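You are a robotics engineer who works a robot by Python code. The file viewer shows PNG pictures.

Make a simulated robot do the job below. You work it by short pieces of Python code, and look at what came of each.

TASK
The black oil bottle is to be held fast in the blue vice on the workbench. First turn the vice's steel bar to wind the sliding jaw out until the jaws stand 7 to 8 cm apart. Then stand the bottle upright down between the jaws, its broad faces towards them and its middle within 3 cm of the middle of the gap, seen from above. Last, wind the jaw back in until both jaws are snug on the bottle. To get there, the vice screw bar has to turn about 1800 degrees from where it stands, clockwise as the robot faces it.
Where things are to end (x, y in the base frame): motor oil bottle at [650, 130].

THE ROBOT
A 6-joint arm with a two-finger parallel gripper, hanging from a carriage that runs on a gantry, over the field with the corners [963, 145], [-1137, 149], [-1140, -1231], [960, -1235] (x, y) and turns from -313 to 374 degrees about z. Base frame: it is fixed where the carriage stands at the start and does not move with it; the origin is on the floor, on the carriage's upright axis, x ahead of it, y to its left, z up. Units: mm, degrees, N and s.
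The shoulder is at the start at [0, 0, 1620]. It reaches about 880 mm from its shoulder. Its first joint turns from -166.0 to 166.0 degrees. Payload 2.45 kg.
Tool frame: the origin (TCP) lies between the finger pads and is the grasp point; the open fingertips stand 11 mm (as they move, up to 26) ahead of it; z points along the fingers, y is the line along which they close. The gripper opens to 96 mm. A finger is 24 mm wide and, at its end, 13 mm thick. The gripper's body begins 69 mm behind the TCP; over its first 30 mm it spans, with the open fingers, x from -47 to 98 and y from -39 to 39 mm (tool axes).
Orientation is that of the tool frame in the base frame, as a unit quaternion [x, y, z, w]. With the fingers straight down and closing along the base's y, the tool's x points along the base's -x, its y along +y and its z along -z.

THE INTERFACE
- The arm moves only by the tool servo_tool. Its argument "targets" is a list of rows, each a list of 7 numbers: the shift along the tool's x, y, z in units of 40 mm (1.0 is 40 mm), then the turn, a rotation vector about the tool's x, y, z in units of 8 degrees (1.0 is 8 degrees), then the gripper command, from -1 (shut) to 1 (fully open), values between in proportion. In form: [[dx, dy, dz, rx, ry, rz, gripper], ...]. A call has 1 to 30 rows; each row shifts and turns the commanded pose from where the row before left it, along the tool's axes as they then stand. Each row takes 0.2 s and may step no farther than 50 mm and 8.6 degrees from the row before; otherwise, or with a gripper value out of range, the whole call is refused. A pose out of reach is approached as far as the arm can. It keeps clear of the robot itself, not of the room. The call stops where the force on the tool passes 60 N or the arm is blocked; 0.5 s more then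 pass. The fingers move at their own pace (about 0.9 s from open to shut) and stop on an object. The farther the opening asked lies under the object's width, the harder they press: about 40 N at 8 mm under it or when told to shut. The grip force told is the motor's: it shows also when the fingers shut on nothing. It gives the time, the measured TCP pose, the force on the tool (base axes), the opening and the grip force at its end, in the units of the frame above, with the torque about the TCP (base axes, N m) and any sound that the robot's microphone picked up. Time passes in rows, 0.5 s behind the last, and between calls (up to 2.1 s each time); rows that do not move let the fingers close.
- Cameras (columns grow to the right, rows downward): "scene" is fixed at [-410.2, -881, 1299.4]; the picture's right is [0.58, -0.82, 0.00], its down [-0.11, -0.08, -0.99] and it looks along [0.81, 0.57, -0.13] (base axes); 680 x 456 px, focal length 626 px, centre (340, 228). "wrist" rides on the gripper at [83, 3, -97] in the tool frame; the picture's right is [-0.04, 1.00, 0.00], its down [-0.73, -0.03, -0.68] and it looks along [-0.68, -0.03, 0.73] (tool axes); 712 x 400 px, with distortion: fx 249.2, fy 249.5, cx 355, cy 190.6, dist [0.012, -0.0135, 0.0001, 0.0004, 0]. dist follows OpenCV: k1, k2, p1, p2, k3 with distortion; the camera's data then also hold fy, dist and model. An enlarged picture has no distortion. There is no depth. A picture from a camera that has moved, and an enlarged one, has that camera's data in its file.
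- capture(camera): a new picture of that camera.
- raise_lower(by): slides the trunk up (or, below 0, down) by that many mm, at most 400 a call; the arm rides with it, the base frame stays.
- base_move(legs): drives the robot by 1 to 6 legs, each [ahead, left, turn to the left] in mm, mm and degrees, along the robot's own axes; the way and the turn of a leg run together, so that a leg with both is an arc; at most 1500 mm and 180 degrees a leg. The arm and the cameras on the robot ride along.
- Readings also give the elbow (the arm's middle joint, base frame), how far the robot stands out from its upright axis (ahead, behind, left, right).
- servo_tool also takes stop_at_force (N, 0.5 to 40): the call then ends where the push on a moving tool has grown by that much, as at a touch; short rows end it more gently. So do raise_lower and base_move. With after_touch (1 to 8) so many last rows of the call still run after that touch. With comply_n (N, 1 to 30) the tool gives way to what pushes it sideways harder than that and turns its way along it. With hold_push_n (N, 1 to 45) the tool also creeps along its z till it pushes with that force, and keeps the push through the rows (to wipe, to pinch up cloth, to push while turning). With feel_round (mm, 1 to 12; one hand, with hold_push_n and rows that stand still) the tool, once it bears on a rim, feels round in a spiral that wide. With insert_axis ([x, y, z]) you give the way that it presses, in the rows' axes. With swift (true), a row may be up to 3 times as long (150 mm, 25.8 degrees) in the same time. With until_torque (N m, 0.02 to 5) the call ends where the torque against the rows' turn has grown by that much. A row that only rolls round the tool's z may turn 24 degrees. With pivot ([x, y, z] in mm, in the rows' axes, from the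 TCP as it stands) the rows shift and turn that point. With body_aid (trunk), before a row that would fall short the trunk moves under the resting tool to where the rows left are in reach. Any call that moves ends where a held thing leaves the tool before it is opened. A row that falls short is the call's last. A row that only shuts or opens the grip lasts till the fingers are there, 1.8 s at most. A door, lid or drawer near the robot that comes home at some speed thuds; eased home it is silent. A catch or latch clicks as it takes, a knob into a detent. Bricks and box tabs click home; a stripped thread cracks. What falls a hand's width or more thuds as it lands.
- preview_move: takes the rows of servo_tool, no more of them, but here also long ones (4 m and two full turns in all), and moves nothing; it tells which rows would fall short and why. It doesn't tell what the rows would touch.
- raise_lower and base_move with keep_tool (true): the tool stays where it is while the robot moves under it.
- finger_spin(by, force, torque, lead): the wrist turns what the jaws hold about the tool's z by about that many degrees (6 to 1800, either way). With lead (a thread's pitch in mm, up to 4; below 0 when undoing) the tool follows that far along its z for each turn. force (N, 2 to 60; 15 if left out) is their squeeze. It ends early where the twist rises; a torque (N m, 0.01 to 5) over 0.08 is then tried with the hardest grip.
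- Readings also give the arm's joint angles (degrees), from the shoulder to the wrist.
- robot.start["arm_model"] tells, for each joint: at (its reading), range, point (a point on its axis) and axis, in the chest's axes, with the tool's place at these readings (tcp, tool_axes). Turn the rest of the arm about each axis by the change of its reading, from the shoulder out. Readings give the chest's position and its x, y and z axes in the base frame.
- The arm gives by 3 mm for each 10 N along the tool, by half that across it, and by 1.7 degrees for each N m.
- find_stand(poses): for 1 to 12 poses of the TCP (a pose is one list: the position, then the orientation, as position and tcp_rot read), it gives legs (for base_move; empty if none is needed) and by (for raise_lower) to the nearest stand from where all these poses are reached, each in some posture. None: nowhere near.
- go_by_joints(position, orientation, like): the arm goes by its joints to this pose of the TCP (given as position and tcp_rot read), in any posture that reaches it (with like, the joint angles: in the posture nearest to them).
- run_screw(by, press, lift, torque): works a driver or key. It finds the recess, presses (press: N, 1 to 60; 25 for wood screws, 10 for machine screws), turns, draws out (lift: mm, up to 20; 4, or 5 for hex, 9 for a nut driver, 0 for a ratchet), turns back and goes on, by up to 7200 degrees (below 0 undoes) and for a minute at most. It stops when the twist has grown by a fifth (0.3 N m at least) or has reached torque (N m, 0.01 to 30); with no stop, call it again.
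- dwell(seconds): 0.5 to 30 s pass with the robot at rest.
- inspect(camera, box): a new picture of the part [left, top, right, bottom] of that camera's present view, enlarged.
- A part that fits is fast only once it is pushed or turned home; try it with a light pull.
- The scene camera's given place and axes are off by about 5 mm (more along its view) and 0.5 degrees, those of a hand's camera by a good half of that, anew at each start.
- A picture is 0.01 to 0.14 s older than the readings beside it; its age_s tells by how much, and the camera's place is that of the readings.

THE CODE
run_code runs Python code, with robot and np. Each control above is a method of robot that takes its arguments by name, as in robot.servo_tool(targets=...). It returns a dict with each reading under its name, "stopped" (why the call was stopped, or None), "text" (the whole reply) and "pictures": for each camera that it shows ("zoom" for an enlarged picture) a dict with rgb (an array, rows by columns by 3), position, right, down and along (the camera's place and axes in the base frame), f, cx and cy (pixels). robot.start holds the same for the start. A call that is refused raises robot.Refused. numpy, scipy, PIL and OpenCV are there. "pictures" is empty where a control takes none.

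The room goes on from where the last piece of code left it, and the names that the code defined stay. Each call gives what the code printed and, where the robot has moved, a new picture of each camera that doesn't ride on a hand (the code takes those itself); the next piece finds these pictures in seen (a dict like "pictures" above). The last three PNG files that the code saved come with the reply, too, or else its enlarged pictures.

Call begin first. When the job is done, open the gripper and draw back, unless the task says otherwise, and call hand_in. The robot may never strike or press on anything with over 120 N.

Request:
begin()

```text
The code runs in /workdir/runs/start0.
time_s: 0.0
position: [396.1, -349.8, 1228.7]
tcp_rot: [0.0, 1.0, 0.0, 0.0]
ft_force: [-0.5, 0.4, -0.3]
wrist_torque: [0.0, 0.01, -0.02]
gripper_width: 96.1
grasp_force: 0.1
joint angles: [41.4, 36.0, 0.0, 79.0, 0.0, -115.0, -41.4]
elbow: [176.0, -156.4, 1355.2]
trunk travel left (down, up): [-574.0, 28.0]
robot x, y, heading: [3.7, -2.4, 0.0]
stands out: [450.0, 97.0, 120.0, 419.0]
chest position: [0.0, 1.2, 1619.8]
chest axes: [[1.0, 0.0, 0.0], [0.0, 1.0, 0.0], [0.0, 0.0, 1.0]]
at 0 s; pictures: scene
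```

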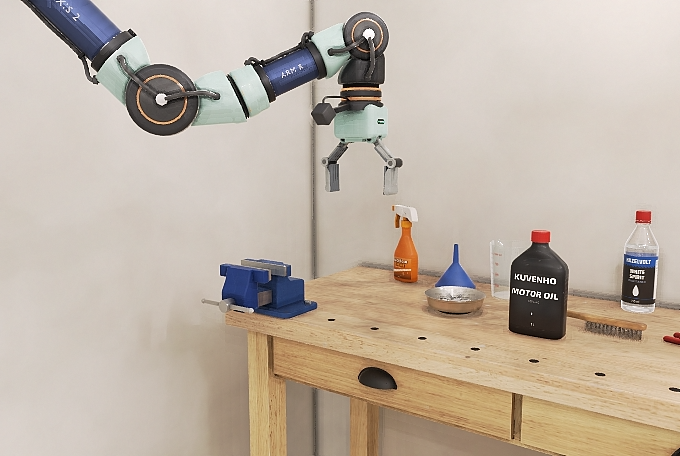

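```python
import json
from PIL import Image
print({k:v for k,v in robot.start.items() if k not in('pictures',)})
for k,p in robot.start['pictures'].items(): print(k,{a:b for a,b in p.items() if a!='rgb'})
r=robot.inspect(camera='scene',box=[190,235,340,335]); Image.fromarray(r['pictures']['zoom']['rgb']).save('z1.png')
print(r['text']); print({a:b for a,b in r['pictures']['zoom'].items() if a!='rgb'})
r=robot.inspect(camera='scene',box=[440,210,650,350]); Image.fromarray(r['pictures']['zoom']['rgb']).save('z2.png')
r=robot.capture(camera='wrist'); Image.fromarray(r['pictures']['wrist']['rgb']).save('w.png')
print({a:b for a,b in r['pictures']['wrist'].items() if a!='rgb'})
```

```text
{'stopped': None, 'text': 'time_s: 0.0\nposition: [396.1, -349.8, 1228.7]\ntcp_rot: [0.0, 1.0, 0.0, 0.0]\nft_force: [-0.5, 0.4, -0.3]\nwrist_torque: [0.0, 0.01, -0.02]\ngripper_width: 96.1\ngrasp_force: 0.1\njoint angles: [41.4, 36.0, 0.0, 79.0, 0.0, -115.0, -41.4]\nelbow: [176.0, -156.4, 1355.2]\ntrunk travel left (down, up): [-574.0, 28.0]\nrobot x, y, heading: [3.7, -2.4, 0.0]\nstands out: [450.0, 97.0, 120.0, 419.0]\nchest position: [0.0, 1.2, 1619.8]\nchest axes: [[1.0, 0.0, 0.0], [0.0, 1.0, 0.0], [0.0, 0.0, 1.0]]', 'time_s': 0.0, 'position': [396.1, -349.8, 1228.7], 'tcp_rot': [0.0, 1.0, 0.0, 0.0], 'ft_force': [-0.5, 0.4, -0.3], 'wrist_torque': [0.0, 0.01, -0.02], 'gripper_width': 96.1, 'grasp_force': 0.1, 'joint angles': [41.4, 36.0, 0.0, 79.0, 0.0, -115.0, -41.4], 'elbow': [176.0, -156.4, 1355.2], 'trunk travel left (down, up)': [-574.0, 28.0], 'robot x, y, heading': [3.7, -2.4, 0.0], 'stands out': [450.0, 97.0, 120.0, 419.0], 'chest position': [0.0, 1.2, 1619.8], 'chest axes': [[1.0, 0.0, 0.0], [0.0, 1.0, 0.0], [0.0, 0.0, 1.0]], 'arm_model': {'at': [41.45, 36.02, 0.0, 78.98, 0.0,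 -114.99, -41.44], 'range': [[-164.0, 164.0], [-66.0, 124.0], [0.0, 0.0], [2.0, 147.0], [-164.0, 164.0], [-115.0, 55.0], [-172.0, 172.0]], 'point': [[0.0, 0.0, 100.9], [0.0, 0.0, 0.0], [46.8, -41.3, -85.9], [178.2, -157.3, -264.9], [255.8, -225.9, -256.8], [396.2, -349.9, -169.4], [396.2, -349.9, -239.4]], 'axis': [[0.0, 0.0, -1.0], [-0.6619, -0.7496, 0.0], [0.0, 0.0, 0.0], [-0.6619, -0.7496, 0.0], [0.6793, -0.5999, 0.4226], [-0.662, -0.7495, 0.0001], [0.0, -0.0001, -1.0]], 'slides': [False, False, False, False, False, False, False], 'tcp': [396.2, -349.9, -391.0], 'tool_axes': [[-1.0, 0.0001, 0.0], [0.0001, 1.0, -0.0001], [0.0, -0.0001, -1.0]]}}
scene {'position': array([-410.2, -881. , 1299.4]), 'right': array([ 0.5765, -0.8171,  0.    ]), 'down': array([-0.1074, -0.0758, -0.9913]), 'along': array([ 0.81  ,  0.5715, -0.1315]), 'f': 626.4, 'cx': 340.0, 'cy': 228.0, 'age_s': 0.093}
wrist {'position': array([ 313.5, -347.9, 1325.3]), 'right': array([ 0.0394,  0.9992, -0.0016]), 'down': array([ 0.7328, -0.0279,  0.6799]), 'along': array([ 0.6793, -0.028 , -0.7333]), 'f': 249.2, 'cx': 355.0, 'cy': 190.6, 'fy': 249.5, 'dist': array([ 0.012 , -0.0135,  0.0001,  0.0004,  0.    ]), 'model': 'radial', 'age_s': 0.037}
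4.53 times; it has an f, cx and cy of its own
{'position': array([-410.2, -881. , 1299.4]), 'right': array([ 0.5765, -0.8171,  0.    ]), 'down': array([-0.1074, -0.0758, -0.9913]), 'along': array([ 0.81  ,  0.5715, -0.1315]), 'f': 2839.8, 'cx': 680.0, 'cy': -30.4, 'age_s': 0.093}
{'position': array([ 313.5, -347.9, 1325.3]), 'right': array([ 0.0394,  0.9992, -0.0016]), 'down': array([ 0.7328, -0.0279,  0.6799]), 'along': array([ 0.6793, -0.028 , -0.7333]), 'f': 249.2, 'cx': 355.0, 'cy': 190.6, 'fy': 249.5, 'dist': array([ 0.012 , -0.0135,  0.0001,  0.0004,  0.    ]), 'model': 'radial', 'age_s': 0.037}
at 0 s; pictures: z1.png, z2.png, w.png
```

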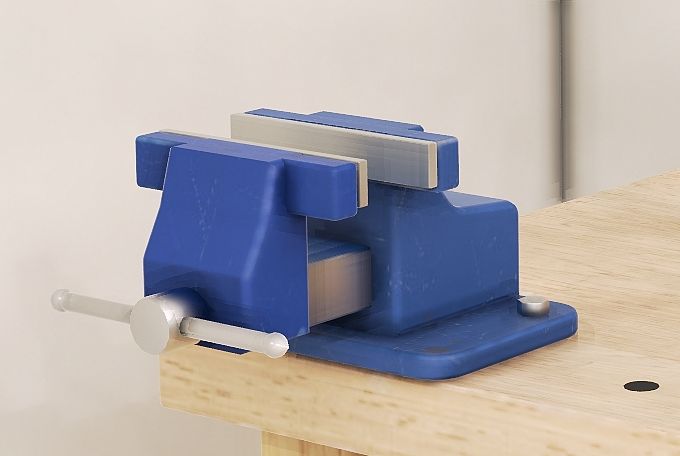

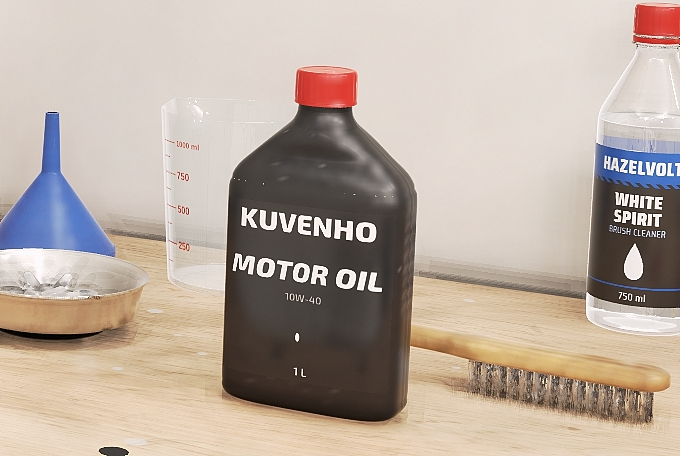

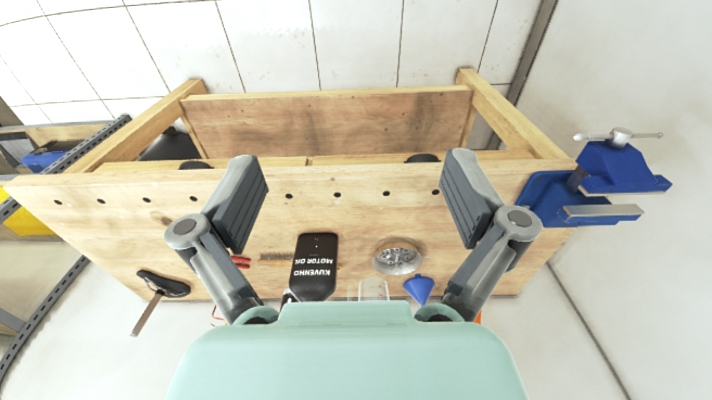

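```python
import cv2
from scipy.spatial.transform import Rotation as Rot
np.set_printoptions(precision=2,suppress=True,linewidth=160)
def ray(p,u,v):
    if 'dist' in p and p.get('dist') is not None:
        K=np.array([[p['f'],0,p['cx']],[0,p.get('fy',p['f']),p['cy']],[0,0,1]])
        x,y=cv2.undistortPoints(np.array([[[u,v]]],float),K,np.array(p['dist'],float))[0,0]
    else:
        x,y=(u-p['cx'])/p['f'],(v-p['cy'])/p['f']
    d=x*np.array(p['right'])+y*np.array(p['down'])+np.array(p['along'])
    return np.array(p['position'],float),d/np.linalg.norm(d)
def tri(*obs):
    A=np.zeros((3,3));b=np.zeros(3);rs=[ray(*o) for o in obs]
    for o,d in rs:
        M=np.eye(3)-np.outer(d,d);A+=M;b+=M@o
    X=np.linalg.solve(A,b)
    return X,[round(float(np.linalg.norm(np.cross(X-o,d))),1) for o,d in rs]
def onplane(p,u,v,ax,val):
    o,d=ray(p,u,v);return o+d*(val-o[ax])/d[ax]
def proj(p,X):
    X=np.array(X,float)-p['position'];x,y,z=X@p['right'],X@p['down'],X@p['along']
    x/=z;y/=z
    if p.get('dist') is not None:
        k1,k2,p1,p2,k3=p['dist'];r2=x*x+y*y;g=1+k1*r2+k2*r2*r2
        x,y=x*g+2*p1*x*y+p2*(r2+2*x*x),y*g+p1*(r2+2*y*y)+2*p2*x*y
    return np.array([p['cx']+p['f']*x,p['cy']+p.get('fy',p['f'])*y])
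def zoom(cam,box,name):
    p=robot.inspect(camera=cam,box=box)['pictures']['zoom'];Image.fromarray(p['rgb']).save(name);return p
def cap(cam,name):
    p=robot.capture(camera=cam)['pictures'][cam];Image.fromarray(p['rgb']).save(name);return p
S1=zoom('scene',[190,235,340,335],'s1.png')
S2=robot.inspect(camera='scene',box=[440,210,650,350])['pictures']['zoom']
W0=robot.capture(camera='wrist')['pictures']['wrist']
W1=zoom('wrist',[510,110,690,240],'w1.png')
W2=zoom('wrist',[230,215,450,325],'w2.png')
print(tri((S1,148,326),(W0,621,131)))
print(tri((S1,60,300),(W0,660,135)))
print(tri((S1,277,345),(W0,578,137)))
print(tri((S2,305,372),(W0,317,239)))
```

```text
(array([544.38, 104.41, 943.27]), [4.8, 4.8])
(array([554.45, 179.53, 943.67]), [3.2, 3.2])
(array([553.66,  30.82, 944.63]), [2.1, 2.1])
(array([ 865.17, -475.74,  922.94]), [4.4, 4.4])
at 0 s; pictures: s1.png, w1.png, w2.png
```

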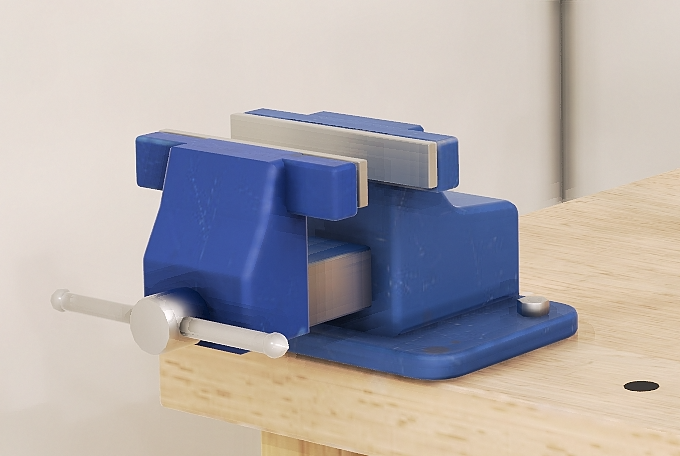

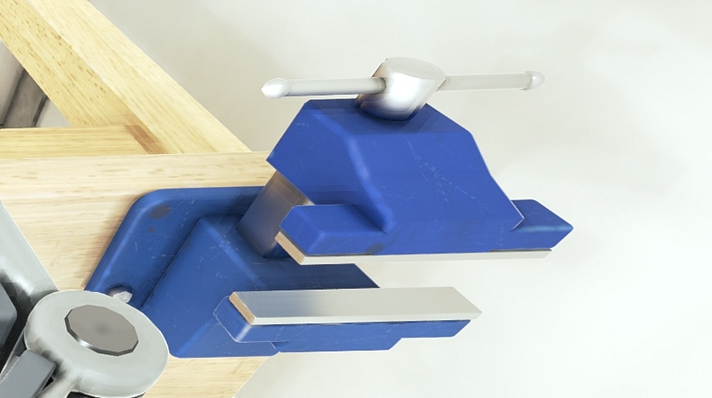

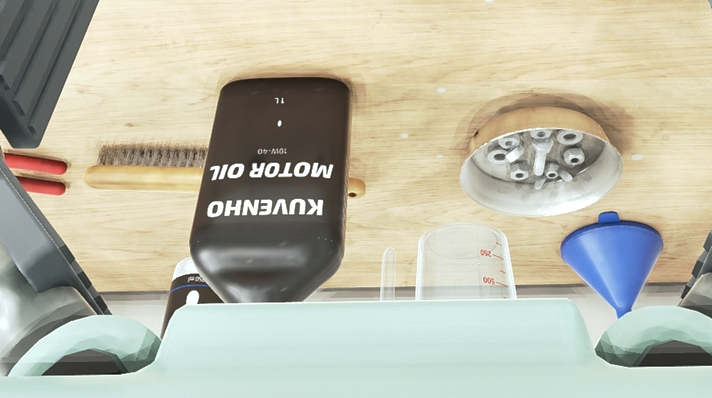

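```python
state={'r':robot.start,'g':1.0}
def upd(r):
    if 'position' in r: state['r']=r
    return r
def pose():
    r=state['r'];return np.array(r['position'],float),Rot.from_quat(r['tcp_rot'])
def rows_to(P,R,g=None,step=30,astep=6,start=None,n=None):
    p0,R0=start if start is not None else pose()
    P=np.array(P,float); g=state['g'] if g is None else g
    rv=(R0.inv()*R).as_rotvec()
    if n is None: n=max(1,int(np.ceil(np.linalg.norm(P-p0)/step)),int(np.ceil(np.degrees(np.linalg.norm(rv))/astep)))
    rows=[];Rc=R0
    for i in range(n):
        d=Rc.inv().apply((P-p0)/n)
        rows.append([*(d/40),*(np.degrees(rv)/n/8),g]);Rc=Rc*Rot.from_rotvec(rv/n)
    return [[float(x) for x in r] for r in rows]
def brief(r):
    print('t',r.get('time_s'),'pos',r.get('position'),'q',r.get('tcp_rot'),'F',r.get('ft_force'),'T',r.get('wrist_torque'),'w',r.get('gripper_width'),'gf',r.get('grasp_force'),'J',r.get('joint angles'),'stopped:',r.get('stopped'))
    for l in r['text'].split('\n'):
        if l.split(':')[0] not in ('time_s','position','tcp_rot','ft_force','wrist_torque','gripper_width','grasp_force','joint angles','elbow','trunk travel left (down, up)','robot x, y, heading','stands out','chest position','chest axes'): print('   ',l)
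def move(P,R,g=None,step=30,astep=6,quiet=False,**kw):
    if g is not None: state['g']=g
    rows=rows_to(P,R,g,step,astep)
    for i in range(0,len(rows),30):
        r=upd(robot.servo_tool(targets=rows[i:i+30],**kw))
        if r['stopped']: break
    if not quiet: brief(r)
    return r
def frame(z,x):
    z=np.array(z,float);z/=np.linalg.norm(z);x=np.array(x,float);x-=z*(x@z);x/=np.linalg.norm(x)
    return Rot.from_matrix(np.c_[x,np.cross(z,x),z])
DOWN=Rot.from_quat([0,1,0,0])
print(robot.preview_move(targets=rows_to([520,105,1180],DOWN))['text'])
print(robot.find_stand(poses=[[520,105,1180,0,1,0,0]])['text'])
H=frame([1,0,0],[0,0,1])
for x in (400,470,550):
    print(robot.find_stand(poses=[[x,105,943,*H.as_quat()]])['text'])
```

```text
would fall short: row 1, 2, 3, 4, 6, 8 (row 1: joint 5 at its end (1 is at the shoulder); short by 19.0 mm and 0.0 degrees; another posture of the arm reaches the last pose; with body_aid the robot looks for a place from which the rows are in reach)
legs: [[75.0, 0.0, 0.0]]
by: 0.0
legs: []
by: -200.0
legs: []
by: -300.0
legs: []
by: -300.0
at 0 s; pictures: scene
```

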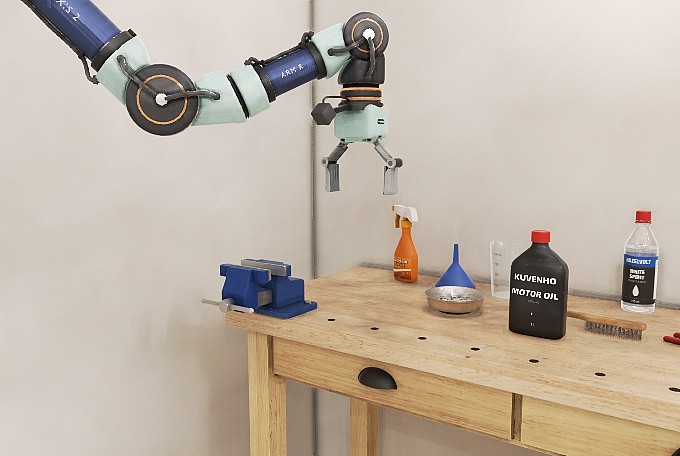

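```python
AM=robot.start['arm_model']
def fk(J,chest=None):
    T=np.eye(4)
    pts=[]
    for i in range(7):
        a=np.array(AM['axis'][i],float);p=np.array(AM['point'][i],float)
        pts.append((T@np.r_[p,1])[:3])
        if np.linalg.norm(a)<.5: continue
        Rm=Rot.from_rotvec(a/np.linalg.norm(a)*np.radians(J[i]-AM['at'][i])).as_matrix()
        M=np.eye(4);M[:3,:3]=Rm;M[:3,3]=p-Rm@p;T=T@M
    return (T@np.r_[AM['tcp'],1])[:3],T[:3,:3]@np.array(AM['tool_axes']).T,pts
r=upd(robot.base_move(legs=[[0,105,0]]));brief(r);print(r['chest position'],r['robot x, y, heading'])
c=np.array(r['chest position']);p,R=pose()
rows=[];cur=(p,R)
a0=np.arctan2(p[1]-c[1],p[0]-c[0])
for a in np.linspace(a0,0,15)[1:]:
    P=np.array([c[0]+545*np.cos(a),c[1]+545*np.sin(a),1215]);rows+=rows_to(P,DOWN,start=cur,n=1);cur=(P,DOWN)
print(robot.preview_move(targets=rows)['text'])
r=upd(robot.servo_tool(targets=rows));brief(r)
Wa=cap('wrist','w.png')
```

```text
t 1.4 pos [396.7, -245.0, 1228.2] q [0.0, 1.0, 0.0, 0.0] F [0.9, -0.7, 0.9] T [-0.04, -0.02, 0.01] w 96.1 gf 0.1 J [41.4, 36.0, 0.0, 79.0, 0.0, -115.0, -41.4] stopped: None
[0.2, 104.5, 1619.3] [3.9, 106.2, -0.1]
every row is in reach
t 4.7 pos [544.3, 105.5, 1216.4] q [0.0, 1.0, -0.001, 0.0] F [0.1, -0.1, -0.4] T [0.0, -0.04, 0.0] w 96.1 gf 0.2 J [0.0, 38.1, 0.0, 72.7, -0.1, -110.8, 0.0] stopped: None
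    joints allow a turn about the tool's z of: [170.0, -170.0]
at 5 s; pictures: scene, w.png
```

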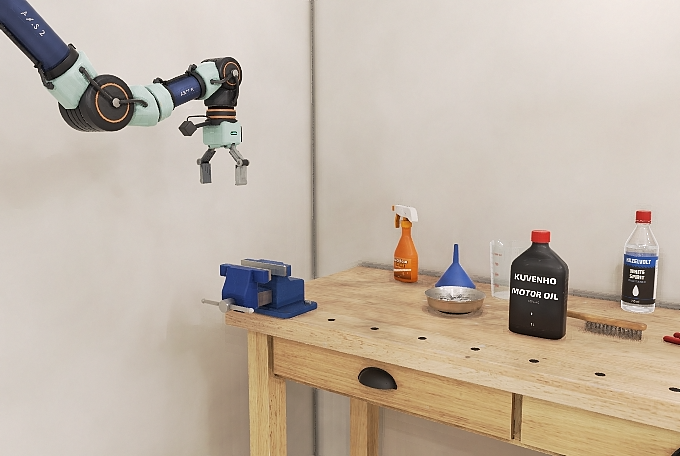

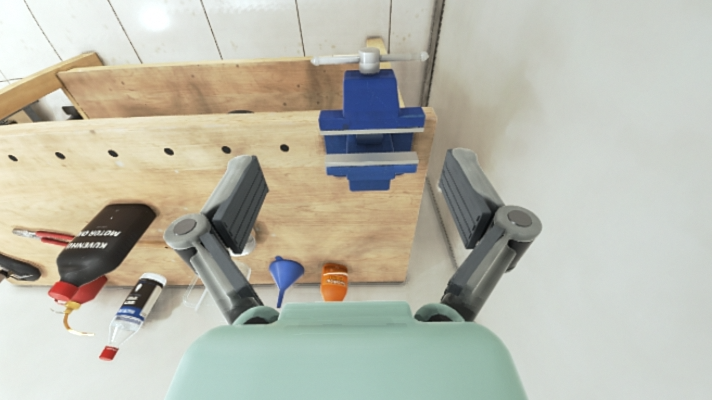

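```python
Za=zoom('wrist',[230,40,510,198],'za.png')
r=move([720,110,1140],DOWN)
Wb=cap('wrist','wb.png')
print(proj(Wb,[640,110,1020]),proj(Wb,[550,110,943]))
```

```text
t 6.0 pos [624.5, 106.1, 1180.1] q [0.0, 1.0, 0.0, -0.001] F [0.5, -0.4, -0.5] T [-0.01, 0.02, 0.0] w 96.1 gf 0.3 J [-0.1, 63.1, 0.0, 16.6, 0.0, -79.8, 0.1] stopped: None
    out of reach, approached as far as the arm can: row 4 (row 4: the arm is stretched; short by 22.0 mm and 0.0 degrees)
    joints allow a turn about the tool's z of: [170.0, -170.0]
[358.65  91.54] [355.16 -27.62]
at 6 s; pictures: scene, za.png, wb.png
```

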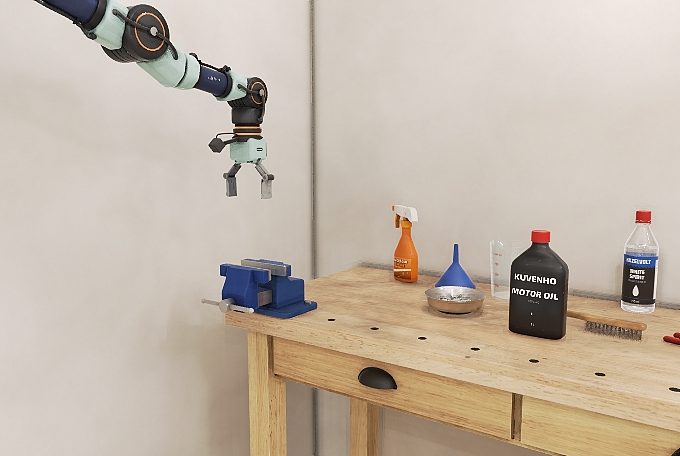

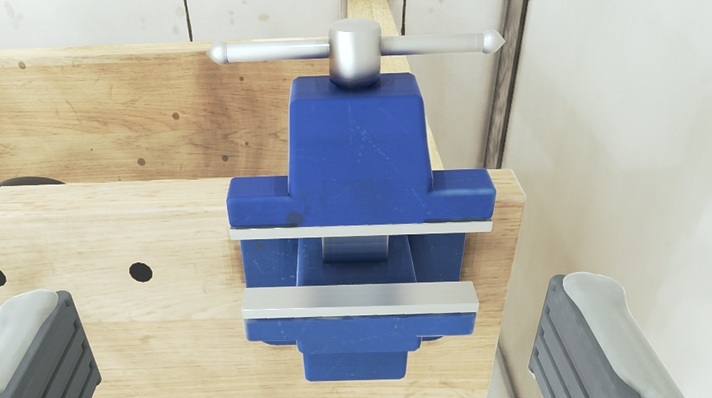

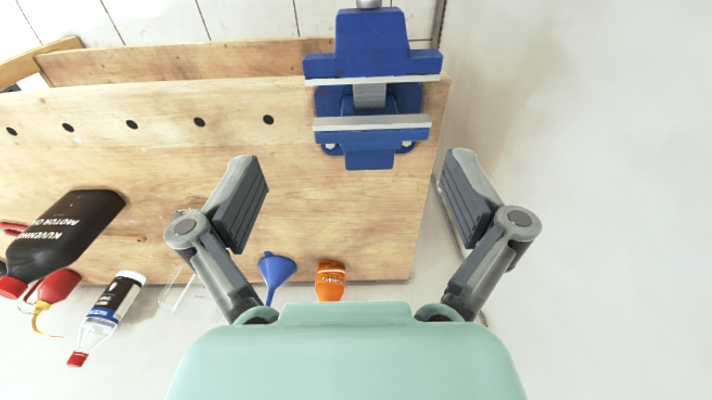

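```python
Zb=zoom('wrist',[280,40,480,152],'zb.png')
def crop(p,box,name,s=4):
    im=Image.fromarray(p['rgb']).crop(box);im=im.resize((im.width*s,im.height*s),Image.BICUBIC);im.save(name)
print({a:b for a,b in Za.items() if a!='rgb'});print({a:b for a,b in Zb.items() if a!='rgb'})
```

```text
{'position': array([ 460.8,  108.9, 1312.7]), 'right': array([ 0.04,  1.  , -0.  ]), 'down': array([ 0.73, -0.03,  0.68]), 'along': array([ 0.68, -0.03, -0.73]), 'f': 629.3, 'cx': 318.2, 'cy': 379.0, 'age_s': 0.024}
{'position': array([ 541.2,  110.1, 1276.8]), 'right': array([0.04, 1.  , 0.  ]), 'down': array([ 0.73, -0.03,  0.68]), 'along': array([ 0.68, -0.03, -0.74]), 'f': 888.0, 'cx': 267.4, 'cy': 534.5, 'age_s': 0.036}
at 6 s; pictures: zb.png
```

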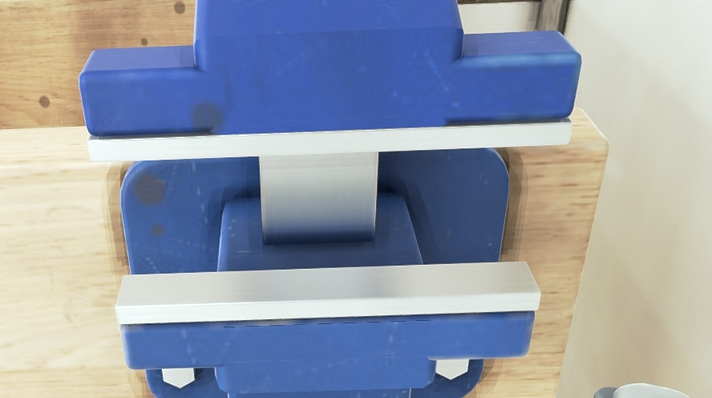

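```python
pts={'sl-':[(Zb,90,162),(Za,230,240),(S1,367,160),(W1,303,264)],
'sl+':[(Zb,570,143),(Za,491,231),(S1,167,130),(W1,548,257)],
'fx-':[(Zb,116,306),(Za,243,310),(S1,429,143),(W1,254,318)],
'fx+':[(Zb,541,291),(Za,479,302),(S1,231,114),(W1,482,313)],
'fxlow-':[(Zb,123,275),(Za,246,288),(S1,429,188),(W1,235,292)],
'ball-':[(Za,219,53),(S1,276,345),(W1,274,88)],
'ball+':[(Za,492,41),(S1,61,300),(W1,534,80)],
}
for k,o in pts.items():
    print(k,tri(*o),'wrist only',tri(*[q for q in o if q[0] is not S1]))
print('slide top/fixed body',tri((Zb,263,244),(Za,323,263),(S1,371,251)))
print('hole',tri((Wb,268,120),(Za,140,272),(S1,641,386),(W0,436,192)))
```

```text
sl- (array([ 636.09,   51.78, 1012.67]), [3.1, 2.3, 6.5, 4.8]) wrist only (array([ 637.9 ,   52.53, 1005.92]), [1.1, 0.4, 0.9])
sl+ (array([ 635.18,  190.99, 1013.93]), [2.3, 2.6, 5.6, 5.3]) wrist only (array([ 638.3 ,  195.43, 1005.25]), [1.0, 0.2, 0.9])
fx- (array([ 684.23,   51.84, 1011.91]), [3.9, 3.4, 8.1, 6.0]) wrist only (array([ 687.81,   52.66, 1003.25]), [1.8, 0.4, 2.0])
fx+ (array([ 682.26,  190.16, 1014.21]), [3.1, 3.7, 6.7, 6.2]) wrist only (array([ 687.47,  195.35, 1003.83]), [1.7, 0.6, 2.3])
fxlow- (array([683.7 ,  51.89, 989.53]), [3.2, 3.2, 7.1, 5.2]) wrist only (array([686.63,  52.77, 981.73]), [1.3, 0.4, 1.5])
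ball- (array([563.5 ,  45.  , 935.51]), [4.0, 5.4, 5.8]) wrist only (array([565.7 ,  46.96, 925.39]), [0.9, 0.9])
ball+ (array([562.95, 194.55, 937.08]), [3.8, 4.5, 5.5]) wrist only (array([565.54, 200.47, 926.07]), [1.0, 1.0])
slide top/fixed body (array([690.58, 100.71, 953.15]), [2.6, 2.5, 4.9])
hole (array([753.25, -78.44, 861.97]), [23.1, 22.5, 48.5, 78.6])
at 6 s; pictures: none, as the robot has not moved
```

```python
calS=[]
def Hroll(a): # level tool along +x, a = roll about tool z (deg); 0: camera below
    return frame([1,0,0],[0,0,-1])*Rot.from_rotvec([0,0,np.radians(a)])
r=move([560,105,1200],DOWN)
rows=rows_to([450,105,1190],Hroll(0))
print(robot.preview_move(targets=rows)['text'])
r=move([450,105,1190],Hroll(0))
r=upd(robot.base_move(legs=[[0,18,0]]));brief(r)
r=upd(robot.raise_lower(by=-170));brief(r);print(r['chest position'])
Wc=cap('wrist','w.png')
```

```text
t 7.2 pos [560.0, 105.2, 1200.0] q [0.0, 1.0, 0.001, 0.002] F [-0.5, 0.2, -0.8] T [0.02, 0.01, -0.03] w 96.1 gf 0.1 J [0.0, 40.4, 0.0, 65.5, 0.0, -105.6, 0.0] stopped: None
    joints allow a turn about the tool's z of: [170.0, -170.0]
every row is in reach
t 10.6 pos [448.9, 105.4, 1189.9] q [-0.004, 0.708, -0.002, 0.706] F [0.7, 0.7, -0.4] T [-0.02, -0.02, -0.02] w 96.1 gf 0.1 J [0.0, -16.8, 0.0, 98.5, -0.1, 8.1, -0.3] stopped: None
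    joints allow a turn about the tool's z of: [180.0, -180.0]
t 11.4 pos [451.0, 122.2, 1190.4] q [-0.002, 0.708, -0.001, 0.706] F [-0.3, 0.1, -0.6] T [0.02, -0.03, 0.01] w 96.1 gf 0.0 J [0.0, -16.7, 0.0, 98.5, -0.1, 8.1, -0.3] stopped: None
t 14.0 pos [451.5, 123.4, 1020.7] q [-0.002, 0.708, -0.003, 0.706] F [0.8, -0.4, -1.1] T [-0.02, -0.02, 0.0] w 96.1 gf 0.0 J [0.0, -16.7, 0.0, 98.4, -0.1, 8.1, -0.3] stopped: None
[0.1, 122.4, 1450.8]
at 14 s; pictures: scene, w.png
```

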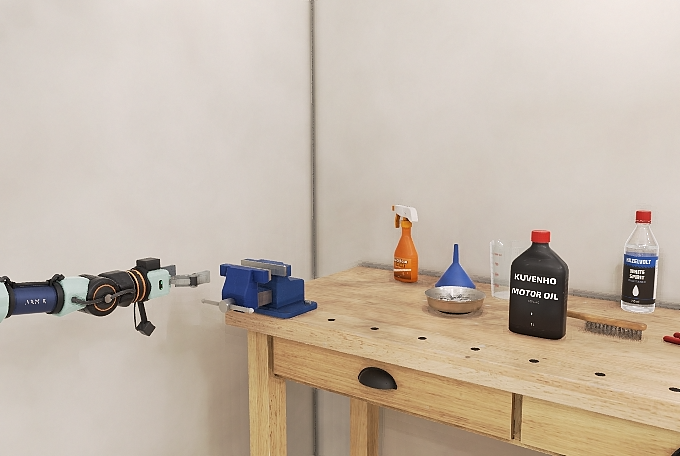

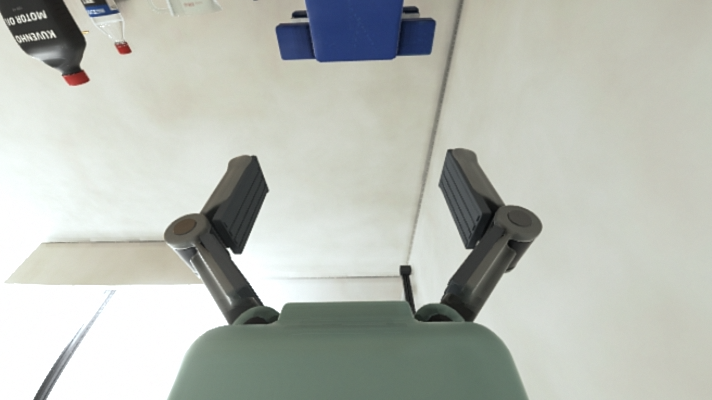

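```python
r=move([490,123,928],Hroll(0))
V={}
for a in (0,-90,90):
    move([490,123,928],Hroll(a),astep=8);r=move([490,123,928],Hroll(a),quiet=True)
    V[a]=(cap('wrist',f'w{a}.png'),zoom('wrist',[215,0,495,158],f'v{a}.png'),pose())
for a in V: Image.fromarray(V[a][1]['rgb']).save(f'v{a}.png')
```

```text
t 15.3 pos [489.8, 122.4, 928.7] q [0.0, 0.707, 0.001, 0.708] F [0.1, 0.3, -0.3] T [0.0, -0.02, 0.0] w 96.1 gf 0.0 J [0.1, -4.1, 0.0, 68.0, -0.3, 26.2, 0.4] stopped: None
    joints allow a turn about the tool's z of: [170.0, -170.0]
t 15.7 pos [487.5, 122.6, 926.6] q [0.001, 0.708, 0.0, 0.707] F [-0.2, -0.7, -0.3] T [-0.02, 0.01, 0.0] w 96.1 gf 0.0 J [0.0, -4.2, 0.0, 68.0, 0.0, 26.1, 0.1] stopped: None
    joints allow a turn about the tool's z of: [170.0, -170.0]
t 19.1 pos [489.4, 124.1, 927.2] q [0.499, -0.497, 0.503, -0.501] F [-0.5, 0.1, -0.1] T [0.04, 0.01, 0.06] w 96.1 gf 0.1 J [-0.5, -3.8, 0.0, 67.2, 1.0, 27.1, -91.2] stopped: None
    joints allow a turn about the tool's z of: [260.0, -80.0]
t 22.5 pos [491.0, 120.5, 929.2] q [0.707, -0.024, 0.706, -0.03] F [0.2, 0.4, -0.5] T [0.0, 0.0, 0.01] w 96.1 gf 0.0 J [0.8, -4.0, 0.0, 68.2, -3.1, 25.8, -172.9] stopped: None
    out of reach, approached as far as the arm can: row 12 (row 12: joint 6 at its end (1 is at the shoulder); short by 3.0 mm and 8.0 degrees)
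    joints allow a turn about the tool's z of: [340.0, 0.0]
at 23 s; pictures: scene, v0.png, v-90.png, v90.png
```

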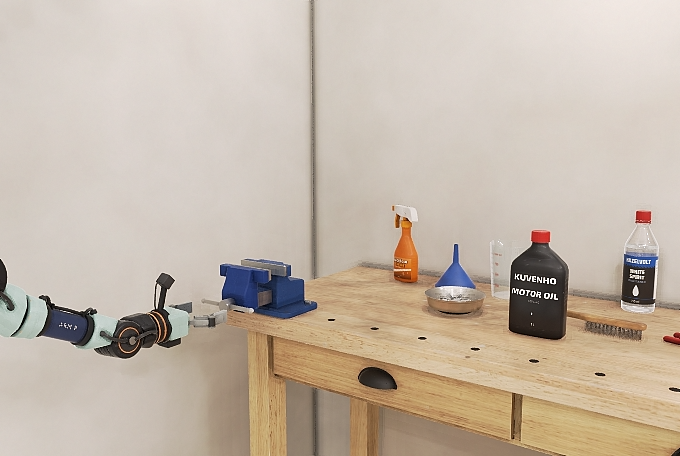

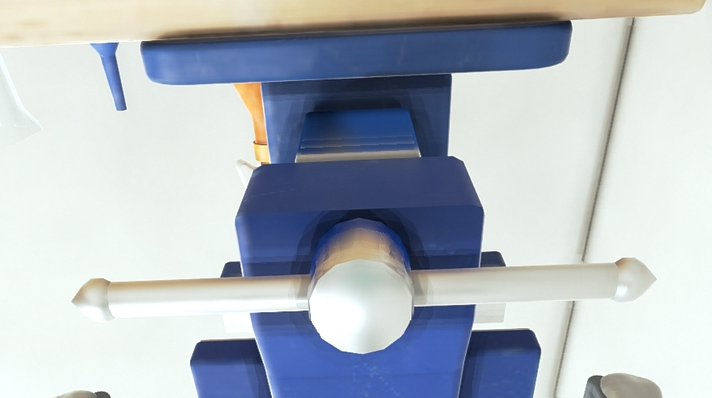

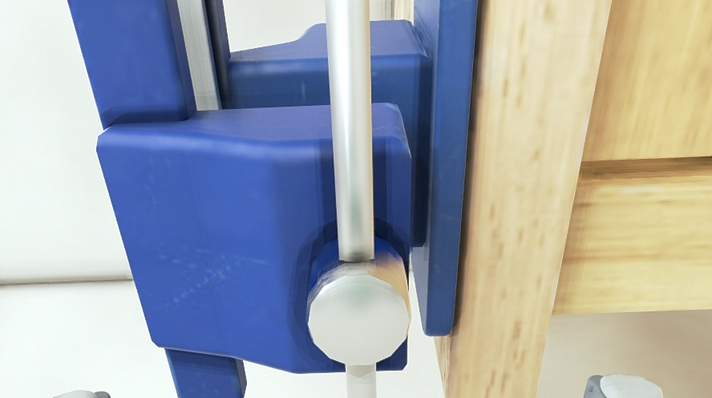

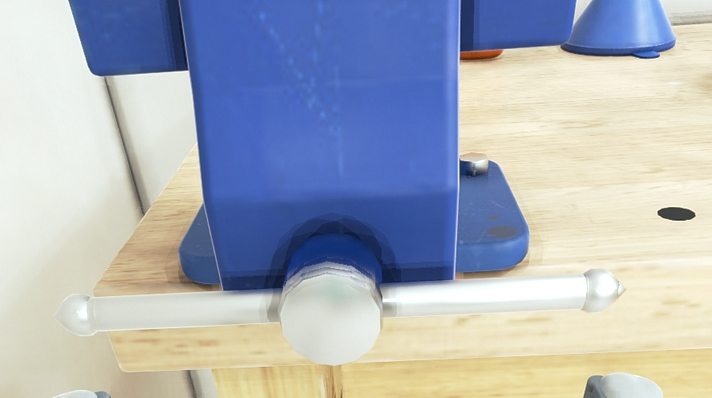

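```python
v0,vm,vt=V[0][1],V[-90][1],V[90][1]
print('hub face',tri((v0,360,307),(vm,358,320),(vt,331,320)))
print('ball-',tri((v0,95,299),(vt,601,290)), 'ball+',tri((v0,632,279),(vt,77,315)))
print('ball-',tri((v0,95,299),(vt,601,290),(Za,219,53)), 'ball+',tri((v0,632,279),(vt,77,315),(Za,492,41)))
print('tip-',tri((v0,72,301),(vt,626,289)), 'tip+',tri((v0,657,278),(vt,55,316)))
for a in V: print(V[a][2][0],V[a][2][1].as_quat(),V[a][1]['position'])
X=tri((v0,360,307),(vm,358,320),(vt,331,320))[0]
print(onplane(v0,308,307,0,X[0]),onplane(v0,413,305,0,X[0]))
print(onplane(v0,200,280,0,565),onplane(v0,200,315,0,565))
print('hole',tri((vt,676,214),(Wb,268,120),(Za,140,272)))
```

```text
hub face (array([549.96, 125.79, 926.55]), [1.7, 1.9, 2.4])
ball- (array([559.82,  50.35, 924.89]), [1.4, 1.4]) ball+ (array([559.48, 201.88, 925.67]), [1.6, 1.6])
ball- (array([563.62,  48.43, 925.13]), [1.8, 2.7, 1.7]) ball+ (array([562.68, 202.25, 925.77]), [1.2, 3.0, 2.4])
tip- (array([559.45,  43.67, 925.03]), [1.3, 1.3]) tip+ (array([559.53, 208.68, 925.67]), [1.5, 1.5])
[491.1 122.1 927.8] [0.   0.71 0.   0.71] [393.5 126.6 844.8]
[489.9 122.7 927.8] [ 0.5 -0.5  0.5 -0.5] [394.6  40.7 926.3]
[490.3 118.6 929.8] [ 0.71  0.    0.71 -0.01] [ 392.9  112.7 1011.6]
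[549.96 110.31 924.97] [549.96 138.7  925.57]
[565.    78.49 922.98] [565.    76.17 933.92]
hole (array([740.01, -48.12, 874.45]), [2.8, 1.5, 1.8])
at 23 s; pictures: none, as the robot has not moved
```

```python
from scipy.optimize import least_squares
OBS={'sl-':[(Zb,90,162),(Za,230,240),(S1,367,160),(W1,303,264)],
'sl+':[(Zb,570,143),(Za,491,231),(S1,167,130),(W1,548,257)],
'fx-':[(Zb,116,306),(Za,243,310),(S1,429,143),(W1,254,318)],
'fx+':[(Zb,541,291),(Za,479,302),(S1,231,114),(W1,482,313)],
'fxlow-':[(Zb,123,275),(Za,246,288),(S1,429,188),(W1,235,292)],
'ball-':[(Za,219,53),(S1,276,345),(W1,274,88),(v0,95,299),(vt,601,290)],
'ball+':[(Za,492,41),(S1,61,300),(W1,534,80),(v0,632,279),(vt,77,315)],
'hub':[(v0,360,307),(vm,358,320),(vt,331,320),(S1,148,326)],
'slide':[(Zb,263,244),(Za,323,263),(S1,371,251)],
'hole1':[(vt,676,214),(Wb,268,120),(Za,140,272),(S1,641,386)],
'1L':[(S2,300,372),(W2,286,100)],
'drop':[(S2,297,337),(W2,279,123)],
}
def isscene(p): return np.linalg.norm(np.array(p['position'])-[-410.2,-881,1299.4])<1
CAL=np.zeros(12)
def corr(p,c=None):
    c=CAL if c is None else c
    k=c[6:] if isscene(p) else c[:6]
    M=np.c_[p['right'],p['down'],p['along']];q=dict(p)
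    q['position']=np.array(p['position'])+M@k[:3]
    M2=M@Rot.from_rotvec(np.radians(k[3:])).as_matrix()
    q['right'],q['down'],q['along']=M2.T
    return q
def ba(OBS):
    global CAL
    keys=list(OBS);X0=np.concatenate([tri(*OBS[k])[0] for k in keys])
    def res(x):
        c=x[:12];out=[c/np.array([3,3,3,.3,.3,.3,5,5,8,.5,.5,.5])]
        for i,k in enumerate(keys):
            X=x[12+3*i:15+3*i]
            for p,u,v in OBS[k]:
                o,d=ray(corr(p,c),u,v);D=np.linalg.norm(X-o)
                out.append(np.cross(X-o,d)/np.hypot(0.5,D/p['f']*1.2))
        return np.concatenate(out)
    s=least_squares(res,np.r_[np.zeros(12),X0],loss='soft_l1');CAL=s.x[:12];print('cal',CAL)
    for k in keys: print(k,ctri(*OBS[k]))
def ctri(*obs): return tri(*[(corr(p),u,v) for p,u,v in obs])
def cplane(p,u,v,ax,val): return onplane(corr(p),u,v,ax,val)
def cproj(p,X): return proj(corr(p),X)
ba(OBS)
```

```text
cal [ 1.11 -0.03  0.67  0.37  0.23 -0.11  2.96  1.63 -5.31 -0.5  -0.29  0.07]
sl- (array([ 636.07,   55.13, 1004.17]), [0.1, 0.7, 0.5, 0.6])
sl+ (array([ 636.33,  198.1 , 1003.19]), [0.2, 0.5, 0.8, 1.0])
fx- (array([ 684.83,   55.52, 1003.25]), [0.7, 0.5, 1.0, 1.3])
fx+ (array([ 684.4 ,  197.49, 1003.36]), [0.7, 0.4, 0.5, 0.8])
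fxlow- (array([684.21,  55.64, 980.51]), [0.4, 0.4, 0.3, 0.3])
ball- (array([562.48,  49.64, 925.31]), [0.3, 0.6, 0.7, 0.3, 0.2])
ball+ (array([562.35, 202.72, 925.09]), [0.3, 0.8, 0.4, 0.2, 0.2])
hub (array([551.54, 125.91, 925.78]), [0.4, 1.3, 0.4, 0.6])
slide (array([693.38, 104.67, 938.62]), [0.3, 0.6, 0.3])
hole1 (array([733.69, -43.75, 879.72]), [0.3, 0.3, 0.4, 0.3])
1L (array([ 877.74, -468.97,  906.02]), [1.1, 1.1])
drop (array([ 870.15, -469.75,  932.94]), [0.7, 0.7])
at 23 s; pictures: none, as the robot has not moved
```

```python
print('body corners',ctri((v0,238,218),(vt,455,281)),ctri((v0,483,207),(vt,222,290)))
def curroll():
    p,R=pose();J=state['r']['joint angles']
    rel=(Hroll(0).inv()*R).as_matrix();a=np.degrees(np.arctan2(rel[1,0]-rel[0,1],rel[0,0]+rel[1,1]))
    est=J[6]+J[4]*np.cos(np.radians(J[5]))
    return a+360*np.round((est-a)/360)
def hrows(P,a,g=None,step=25,astep=8,n=None):
    p0,R0=pose();a0=curroll();P=np.array(P,float)
    if n is None: n=max(1,int(np.ceil(np.linalg.norm(P-p0)/step)),int(np.ceil(abs(a-a0)/astep)))
    rows=[];cur=(p0,R0)
    for i in range(1,n+1):
        nx=(p0+(P-p0)*i/n,Hroll(a0+(a-a0)*i/n));rows+=rows_to(*nx,g=g,start=cur,n=1);cur=nx
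    return rows
def hgo(P,a,g=None,step=25,astep=8,n=None,quiet=False,**kw):
    if g is not None: state['g']=g
    rows=hrows(P,a,g,step,astep,n)
    for i in range(0,len(rows),30):
        r=upd(robot.servo_tool(targets=rows[i:i+30],**kw))
        if r['stopped']: break
    if not quiet: brief(r)
    return r
def grip(g,n=1,quiet=False):
    state['g']=g;r=upd(robot.servo_tool(targets=[[0,0,0,0,0,0,g]]*n))
    if not quiet: brief(r)
    return r
def gw(w): return w/96*2-1
print(curroll())
AY,AZ=126.2,925.5
r=hgo([500,AY,AZ],-90,g=gw(28))
for i in range(3):
    r=grip(gw(28),2)
Wd=cap('wrist','w.png')
S3=zoom('scene',[160,265,280,345],'s3.png')
```

```text
body corners (array([593.54,  87.95, 915.19]), [0.7, 0.7]) (array([594.48, 165.73, 915.27]), [0.8, 0.8])
-178.94650049704114
t 25.9 pos [500.9, 126.1, 924.7] q [-0.499, 0.502, -0.496, 0.503] F [0.5, -0.2, 0.4] T [-0.01, 0.01, -0.01] w 28.2 gf 0.0 J [-0.7, -2.0, 0.0, 65.2, 1.0, 26.6, -90.4] stopped: None
    joints allow a turn about the tool's z of: [260.0, -80.0]
t 26.3 pos [500.7, 126.1, 924.7] q [-0.499, 0.501, -0.497, 0.502] F [0.2, -0.2, -0.4] T [-0.01, 0.0, 0.0] w 28.2 gf 0.1 J [-0.7, -2.0, 0.0, 65.2, 1.0, 26.5, -90.5] stopped: None
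    mean force: [0.24, 0.08, 0.26]
    joints allow a turn about the tool's z of: [260.0, -80.0]
t 26.8 pos [500.7, 126.1, 924.7] q [-0.499, 0.501, -0.497, 0.502] F [0.2, 0.1, 0.6] T [-0.02, -0.01, -0.02] w 28.2 gf 0.0 J [-0.7, -2.0, 0.0, 65.2, 1.0, 26.5, -90.5] stopped: None
    mean force: [-0.05, 0.19, 0.26]
    joints allow a turn about the tool's z of: [260.0, -80.0]
t 27.3 pos [500.7, 126.1, 924.7] q [-0.499, 0.501, -0.497, 0.502] F [0.6, 0.5, -0.7] T [0.05, 0.01, 0.0] w 28.2 gf 0.0 J [-0.7, -2.0, 0.0, 65.2, 1.0, 26.5, -90.5] stopped: None
    mean force: [-0.08, 0.22, -0.05]
    joints allow a turn about the tool's z of: [260.0, -80.0]
at 27 s; pictures: scene, w.png, s3.png
```

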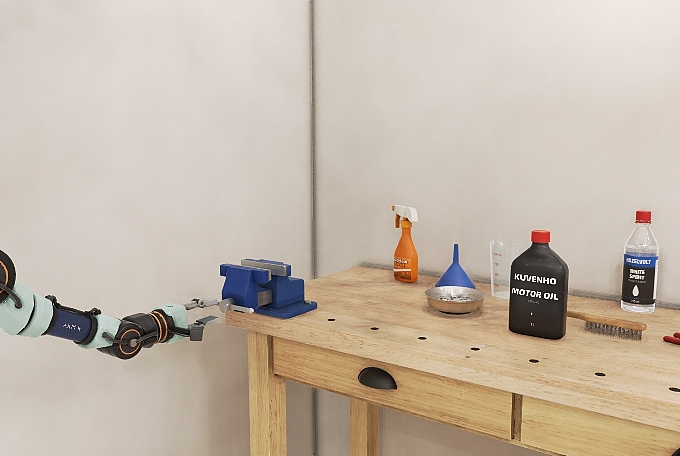

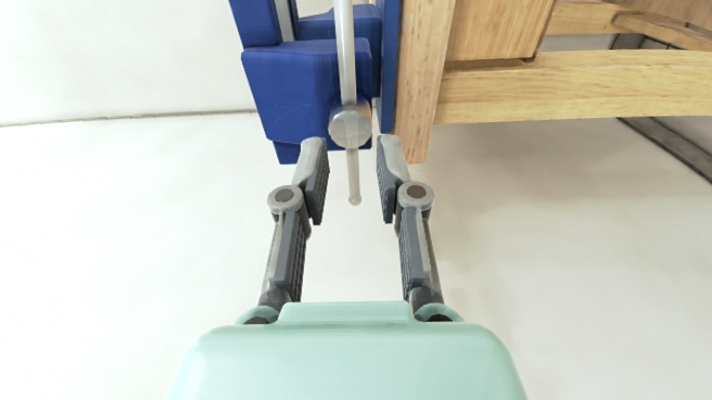

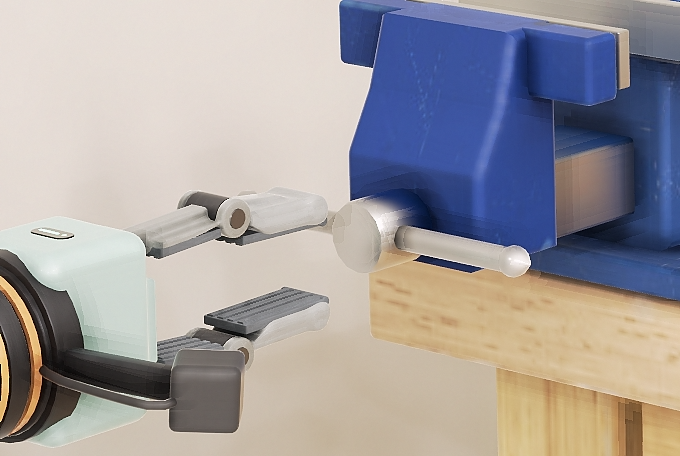

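```python
print('tip',cplane(S3,328,297,1,115))
grip(gw(55),1,True)
r=hgo([553,AY,AZ],-90,step=10,stop_at_force=8)
Wd=cap('wrist','w0.png')
if not r['stopped']:
    r=grip(-1,1); r=grip(-1,2)
Wd=cap('wrist','w.png')
S4=zoom('scene',[190,235,340,335],'s3.png')
```

```text
tip [525.07 115.   909.18]
t 30.7 pos [551.2, 127.4, 925.5] q [0.498, -0.5, 0.501, -0.501] F [-0.3, 0.6, -0.1] T [0.0, -0.03, -0.02] w 55.2 gf 0.1 J [-0.7, 7.6, 0.0, 53.3, 1.7, 29.3, -91.4] stopped: None
    joints allow a turn about the tool's z of: [260.0, -80.0]
t 31.7 pos [552.7, 125.9, 925.7] q [0.5, -0.5, 0.501, -0.499] F [-1.3, -0.3, 3.3] T [0.03, 0.35, 0.04] w 29.1 gf 39.6 J [-0.8, 7.4, 0.0, 53.8, 1.7, 28.7, -91.6] stopped: None
    mean force: [-0.42, 0.13, 0.59]
    joints allow a turn about the tool's z of: [260.0, -80.0]
t 32.2 pos [552.7, 125.9, 925.7] q [0.5, -0.5, 0.501, -0.499] F [0.8, -0.2, 1.8] T [0.04, -0.15, 0.0] w 29.1 gf 39.9 J [-0.8, 7.4, 0.0, 53.8, 1.7, 28.7, -91.7] stopped: None
    mean force: [-0.25, -0.05, 1.58]
    joints allow a turn about the tool's z of: [260.0, -80.0]
at 32 s; pictures: scene, w0.png, w.png, s3.png
```

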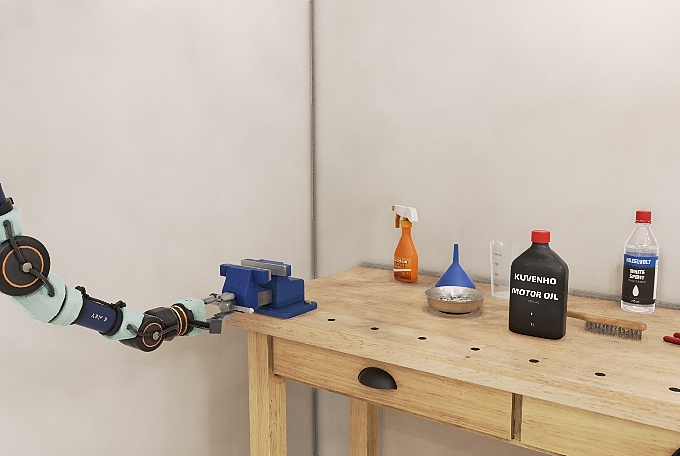

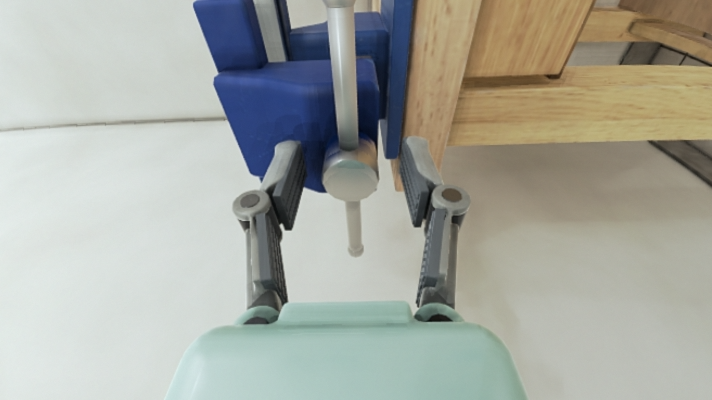

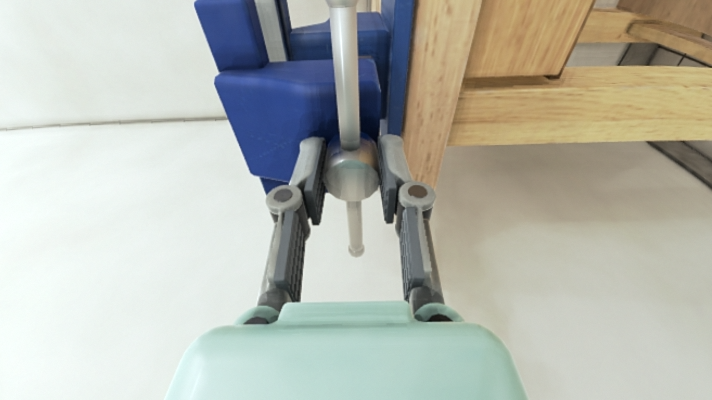

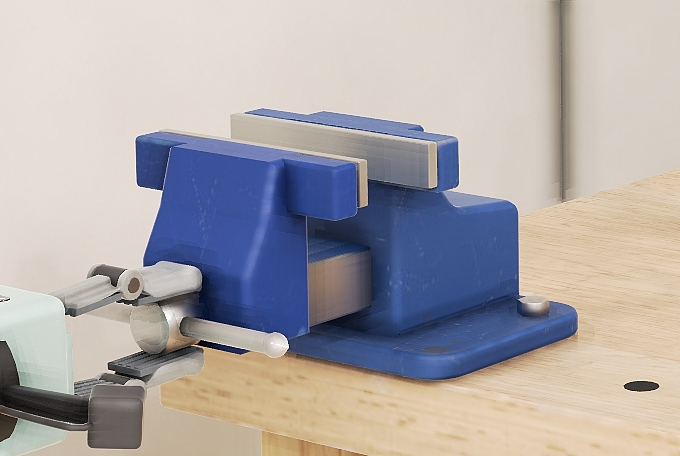

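```python
def roll(deg,stepdeg=6,dz=0,**kw):
    n=int(np.ceil(abs(deg)/stepdeg))
    return upd(robot.servo_tool(targets=[[0,0,dz/n/40,0,0,deg/n/8,state['g']]]*n,**kw))
for i in range(4):
    r=roll(45,5,until_torque=1.5);brief(r)
    if i==0: cap('wrist','w0.png')
    if r['stopped']: break
cap('wrist','w.png')
S5=zoom('scene',[190,235,340,335],'s3.png')
```

```text
t 34.4 pos [551.2, 126.5, 926.8] q [-0.272, 0.652, -0.273, 0.653] F [-1.1, -0.7, 4.4] T [-0.04, -0.17, -0.07] w 29.1 gf 39.6 J [-0.8, 7.4, 0.0, 53.8, 2.1, 29.0, -47.1] stopped: None
    joints allow a turn about the tool's z of: [220.0, -120.0]
t 36.5 pos [550.5, 125.5, 926.6] q [0.001, 0.706, -0.003, 0.708] F [-2.9, -2.1, 3.7] T [-0.06, -0.08, 0.19] w 29.1 gf 40.4 J [-0.8, 7.3, 0.0, 54.0, 2.3, 29.0, -2.2] stopped: None
    joints allow a turn about the tool's z of: [170.0, -170.0]
t 38.6 pos [550.8, 125.6, 927.0] q [0.269, 0.652, 0.271, 0.655] F [-5.3, -1.2, 6.0] T [-0.05, -0.2, -0.1] w 29.1 gf 40.2 J [-0.7, 7.2, 0.0, 54.1, 1.6, 28.9, 43.5] stopped: None
    joints allow a turn about the tool's z of: [130.0, -210.0]
t 40.8 pos [550.4, 125.5, 926.4] q [0.499, 0.498, 0.501, 0.502] F [-7.1, -3.2, 7.9] T [-0.07, 0.08, 0.03] w 29.1 gf 40.1 J [-0.8, 7.3, 0.0, 53.8, 1.8, 29.3, 88.4] stopped: None
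    joints allow a turn about the tool's z of: [80.0, -260.0]
at 41 s; pictures: scene, w0.png, w.png, s3.png
```

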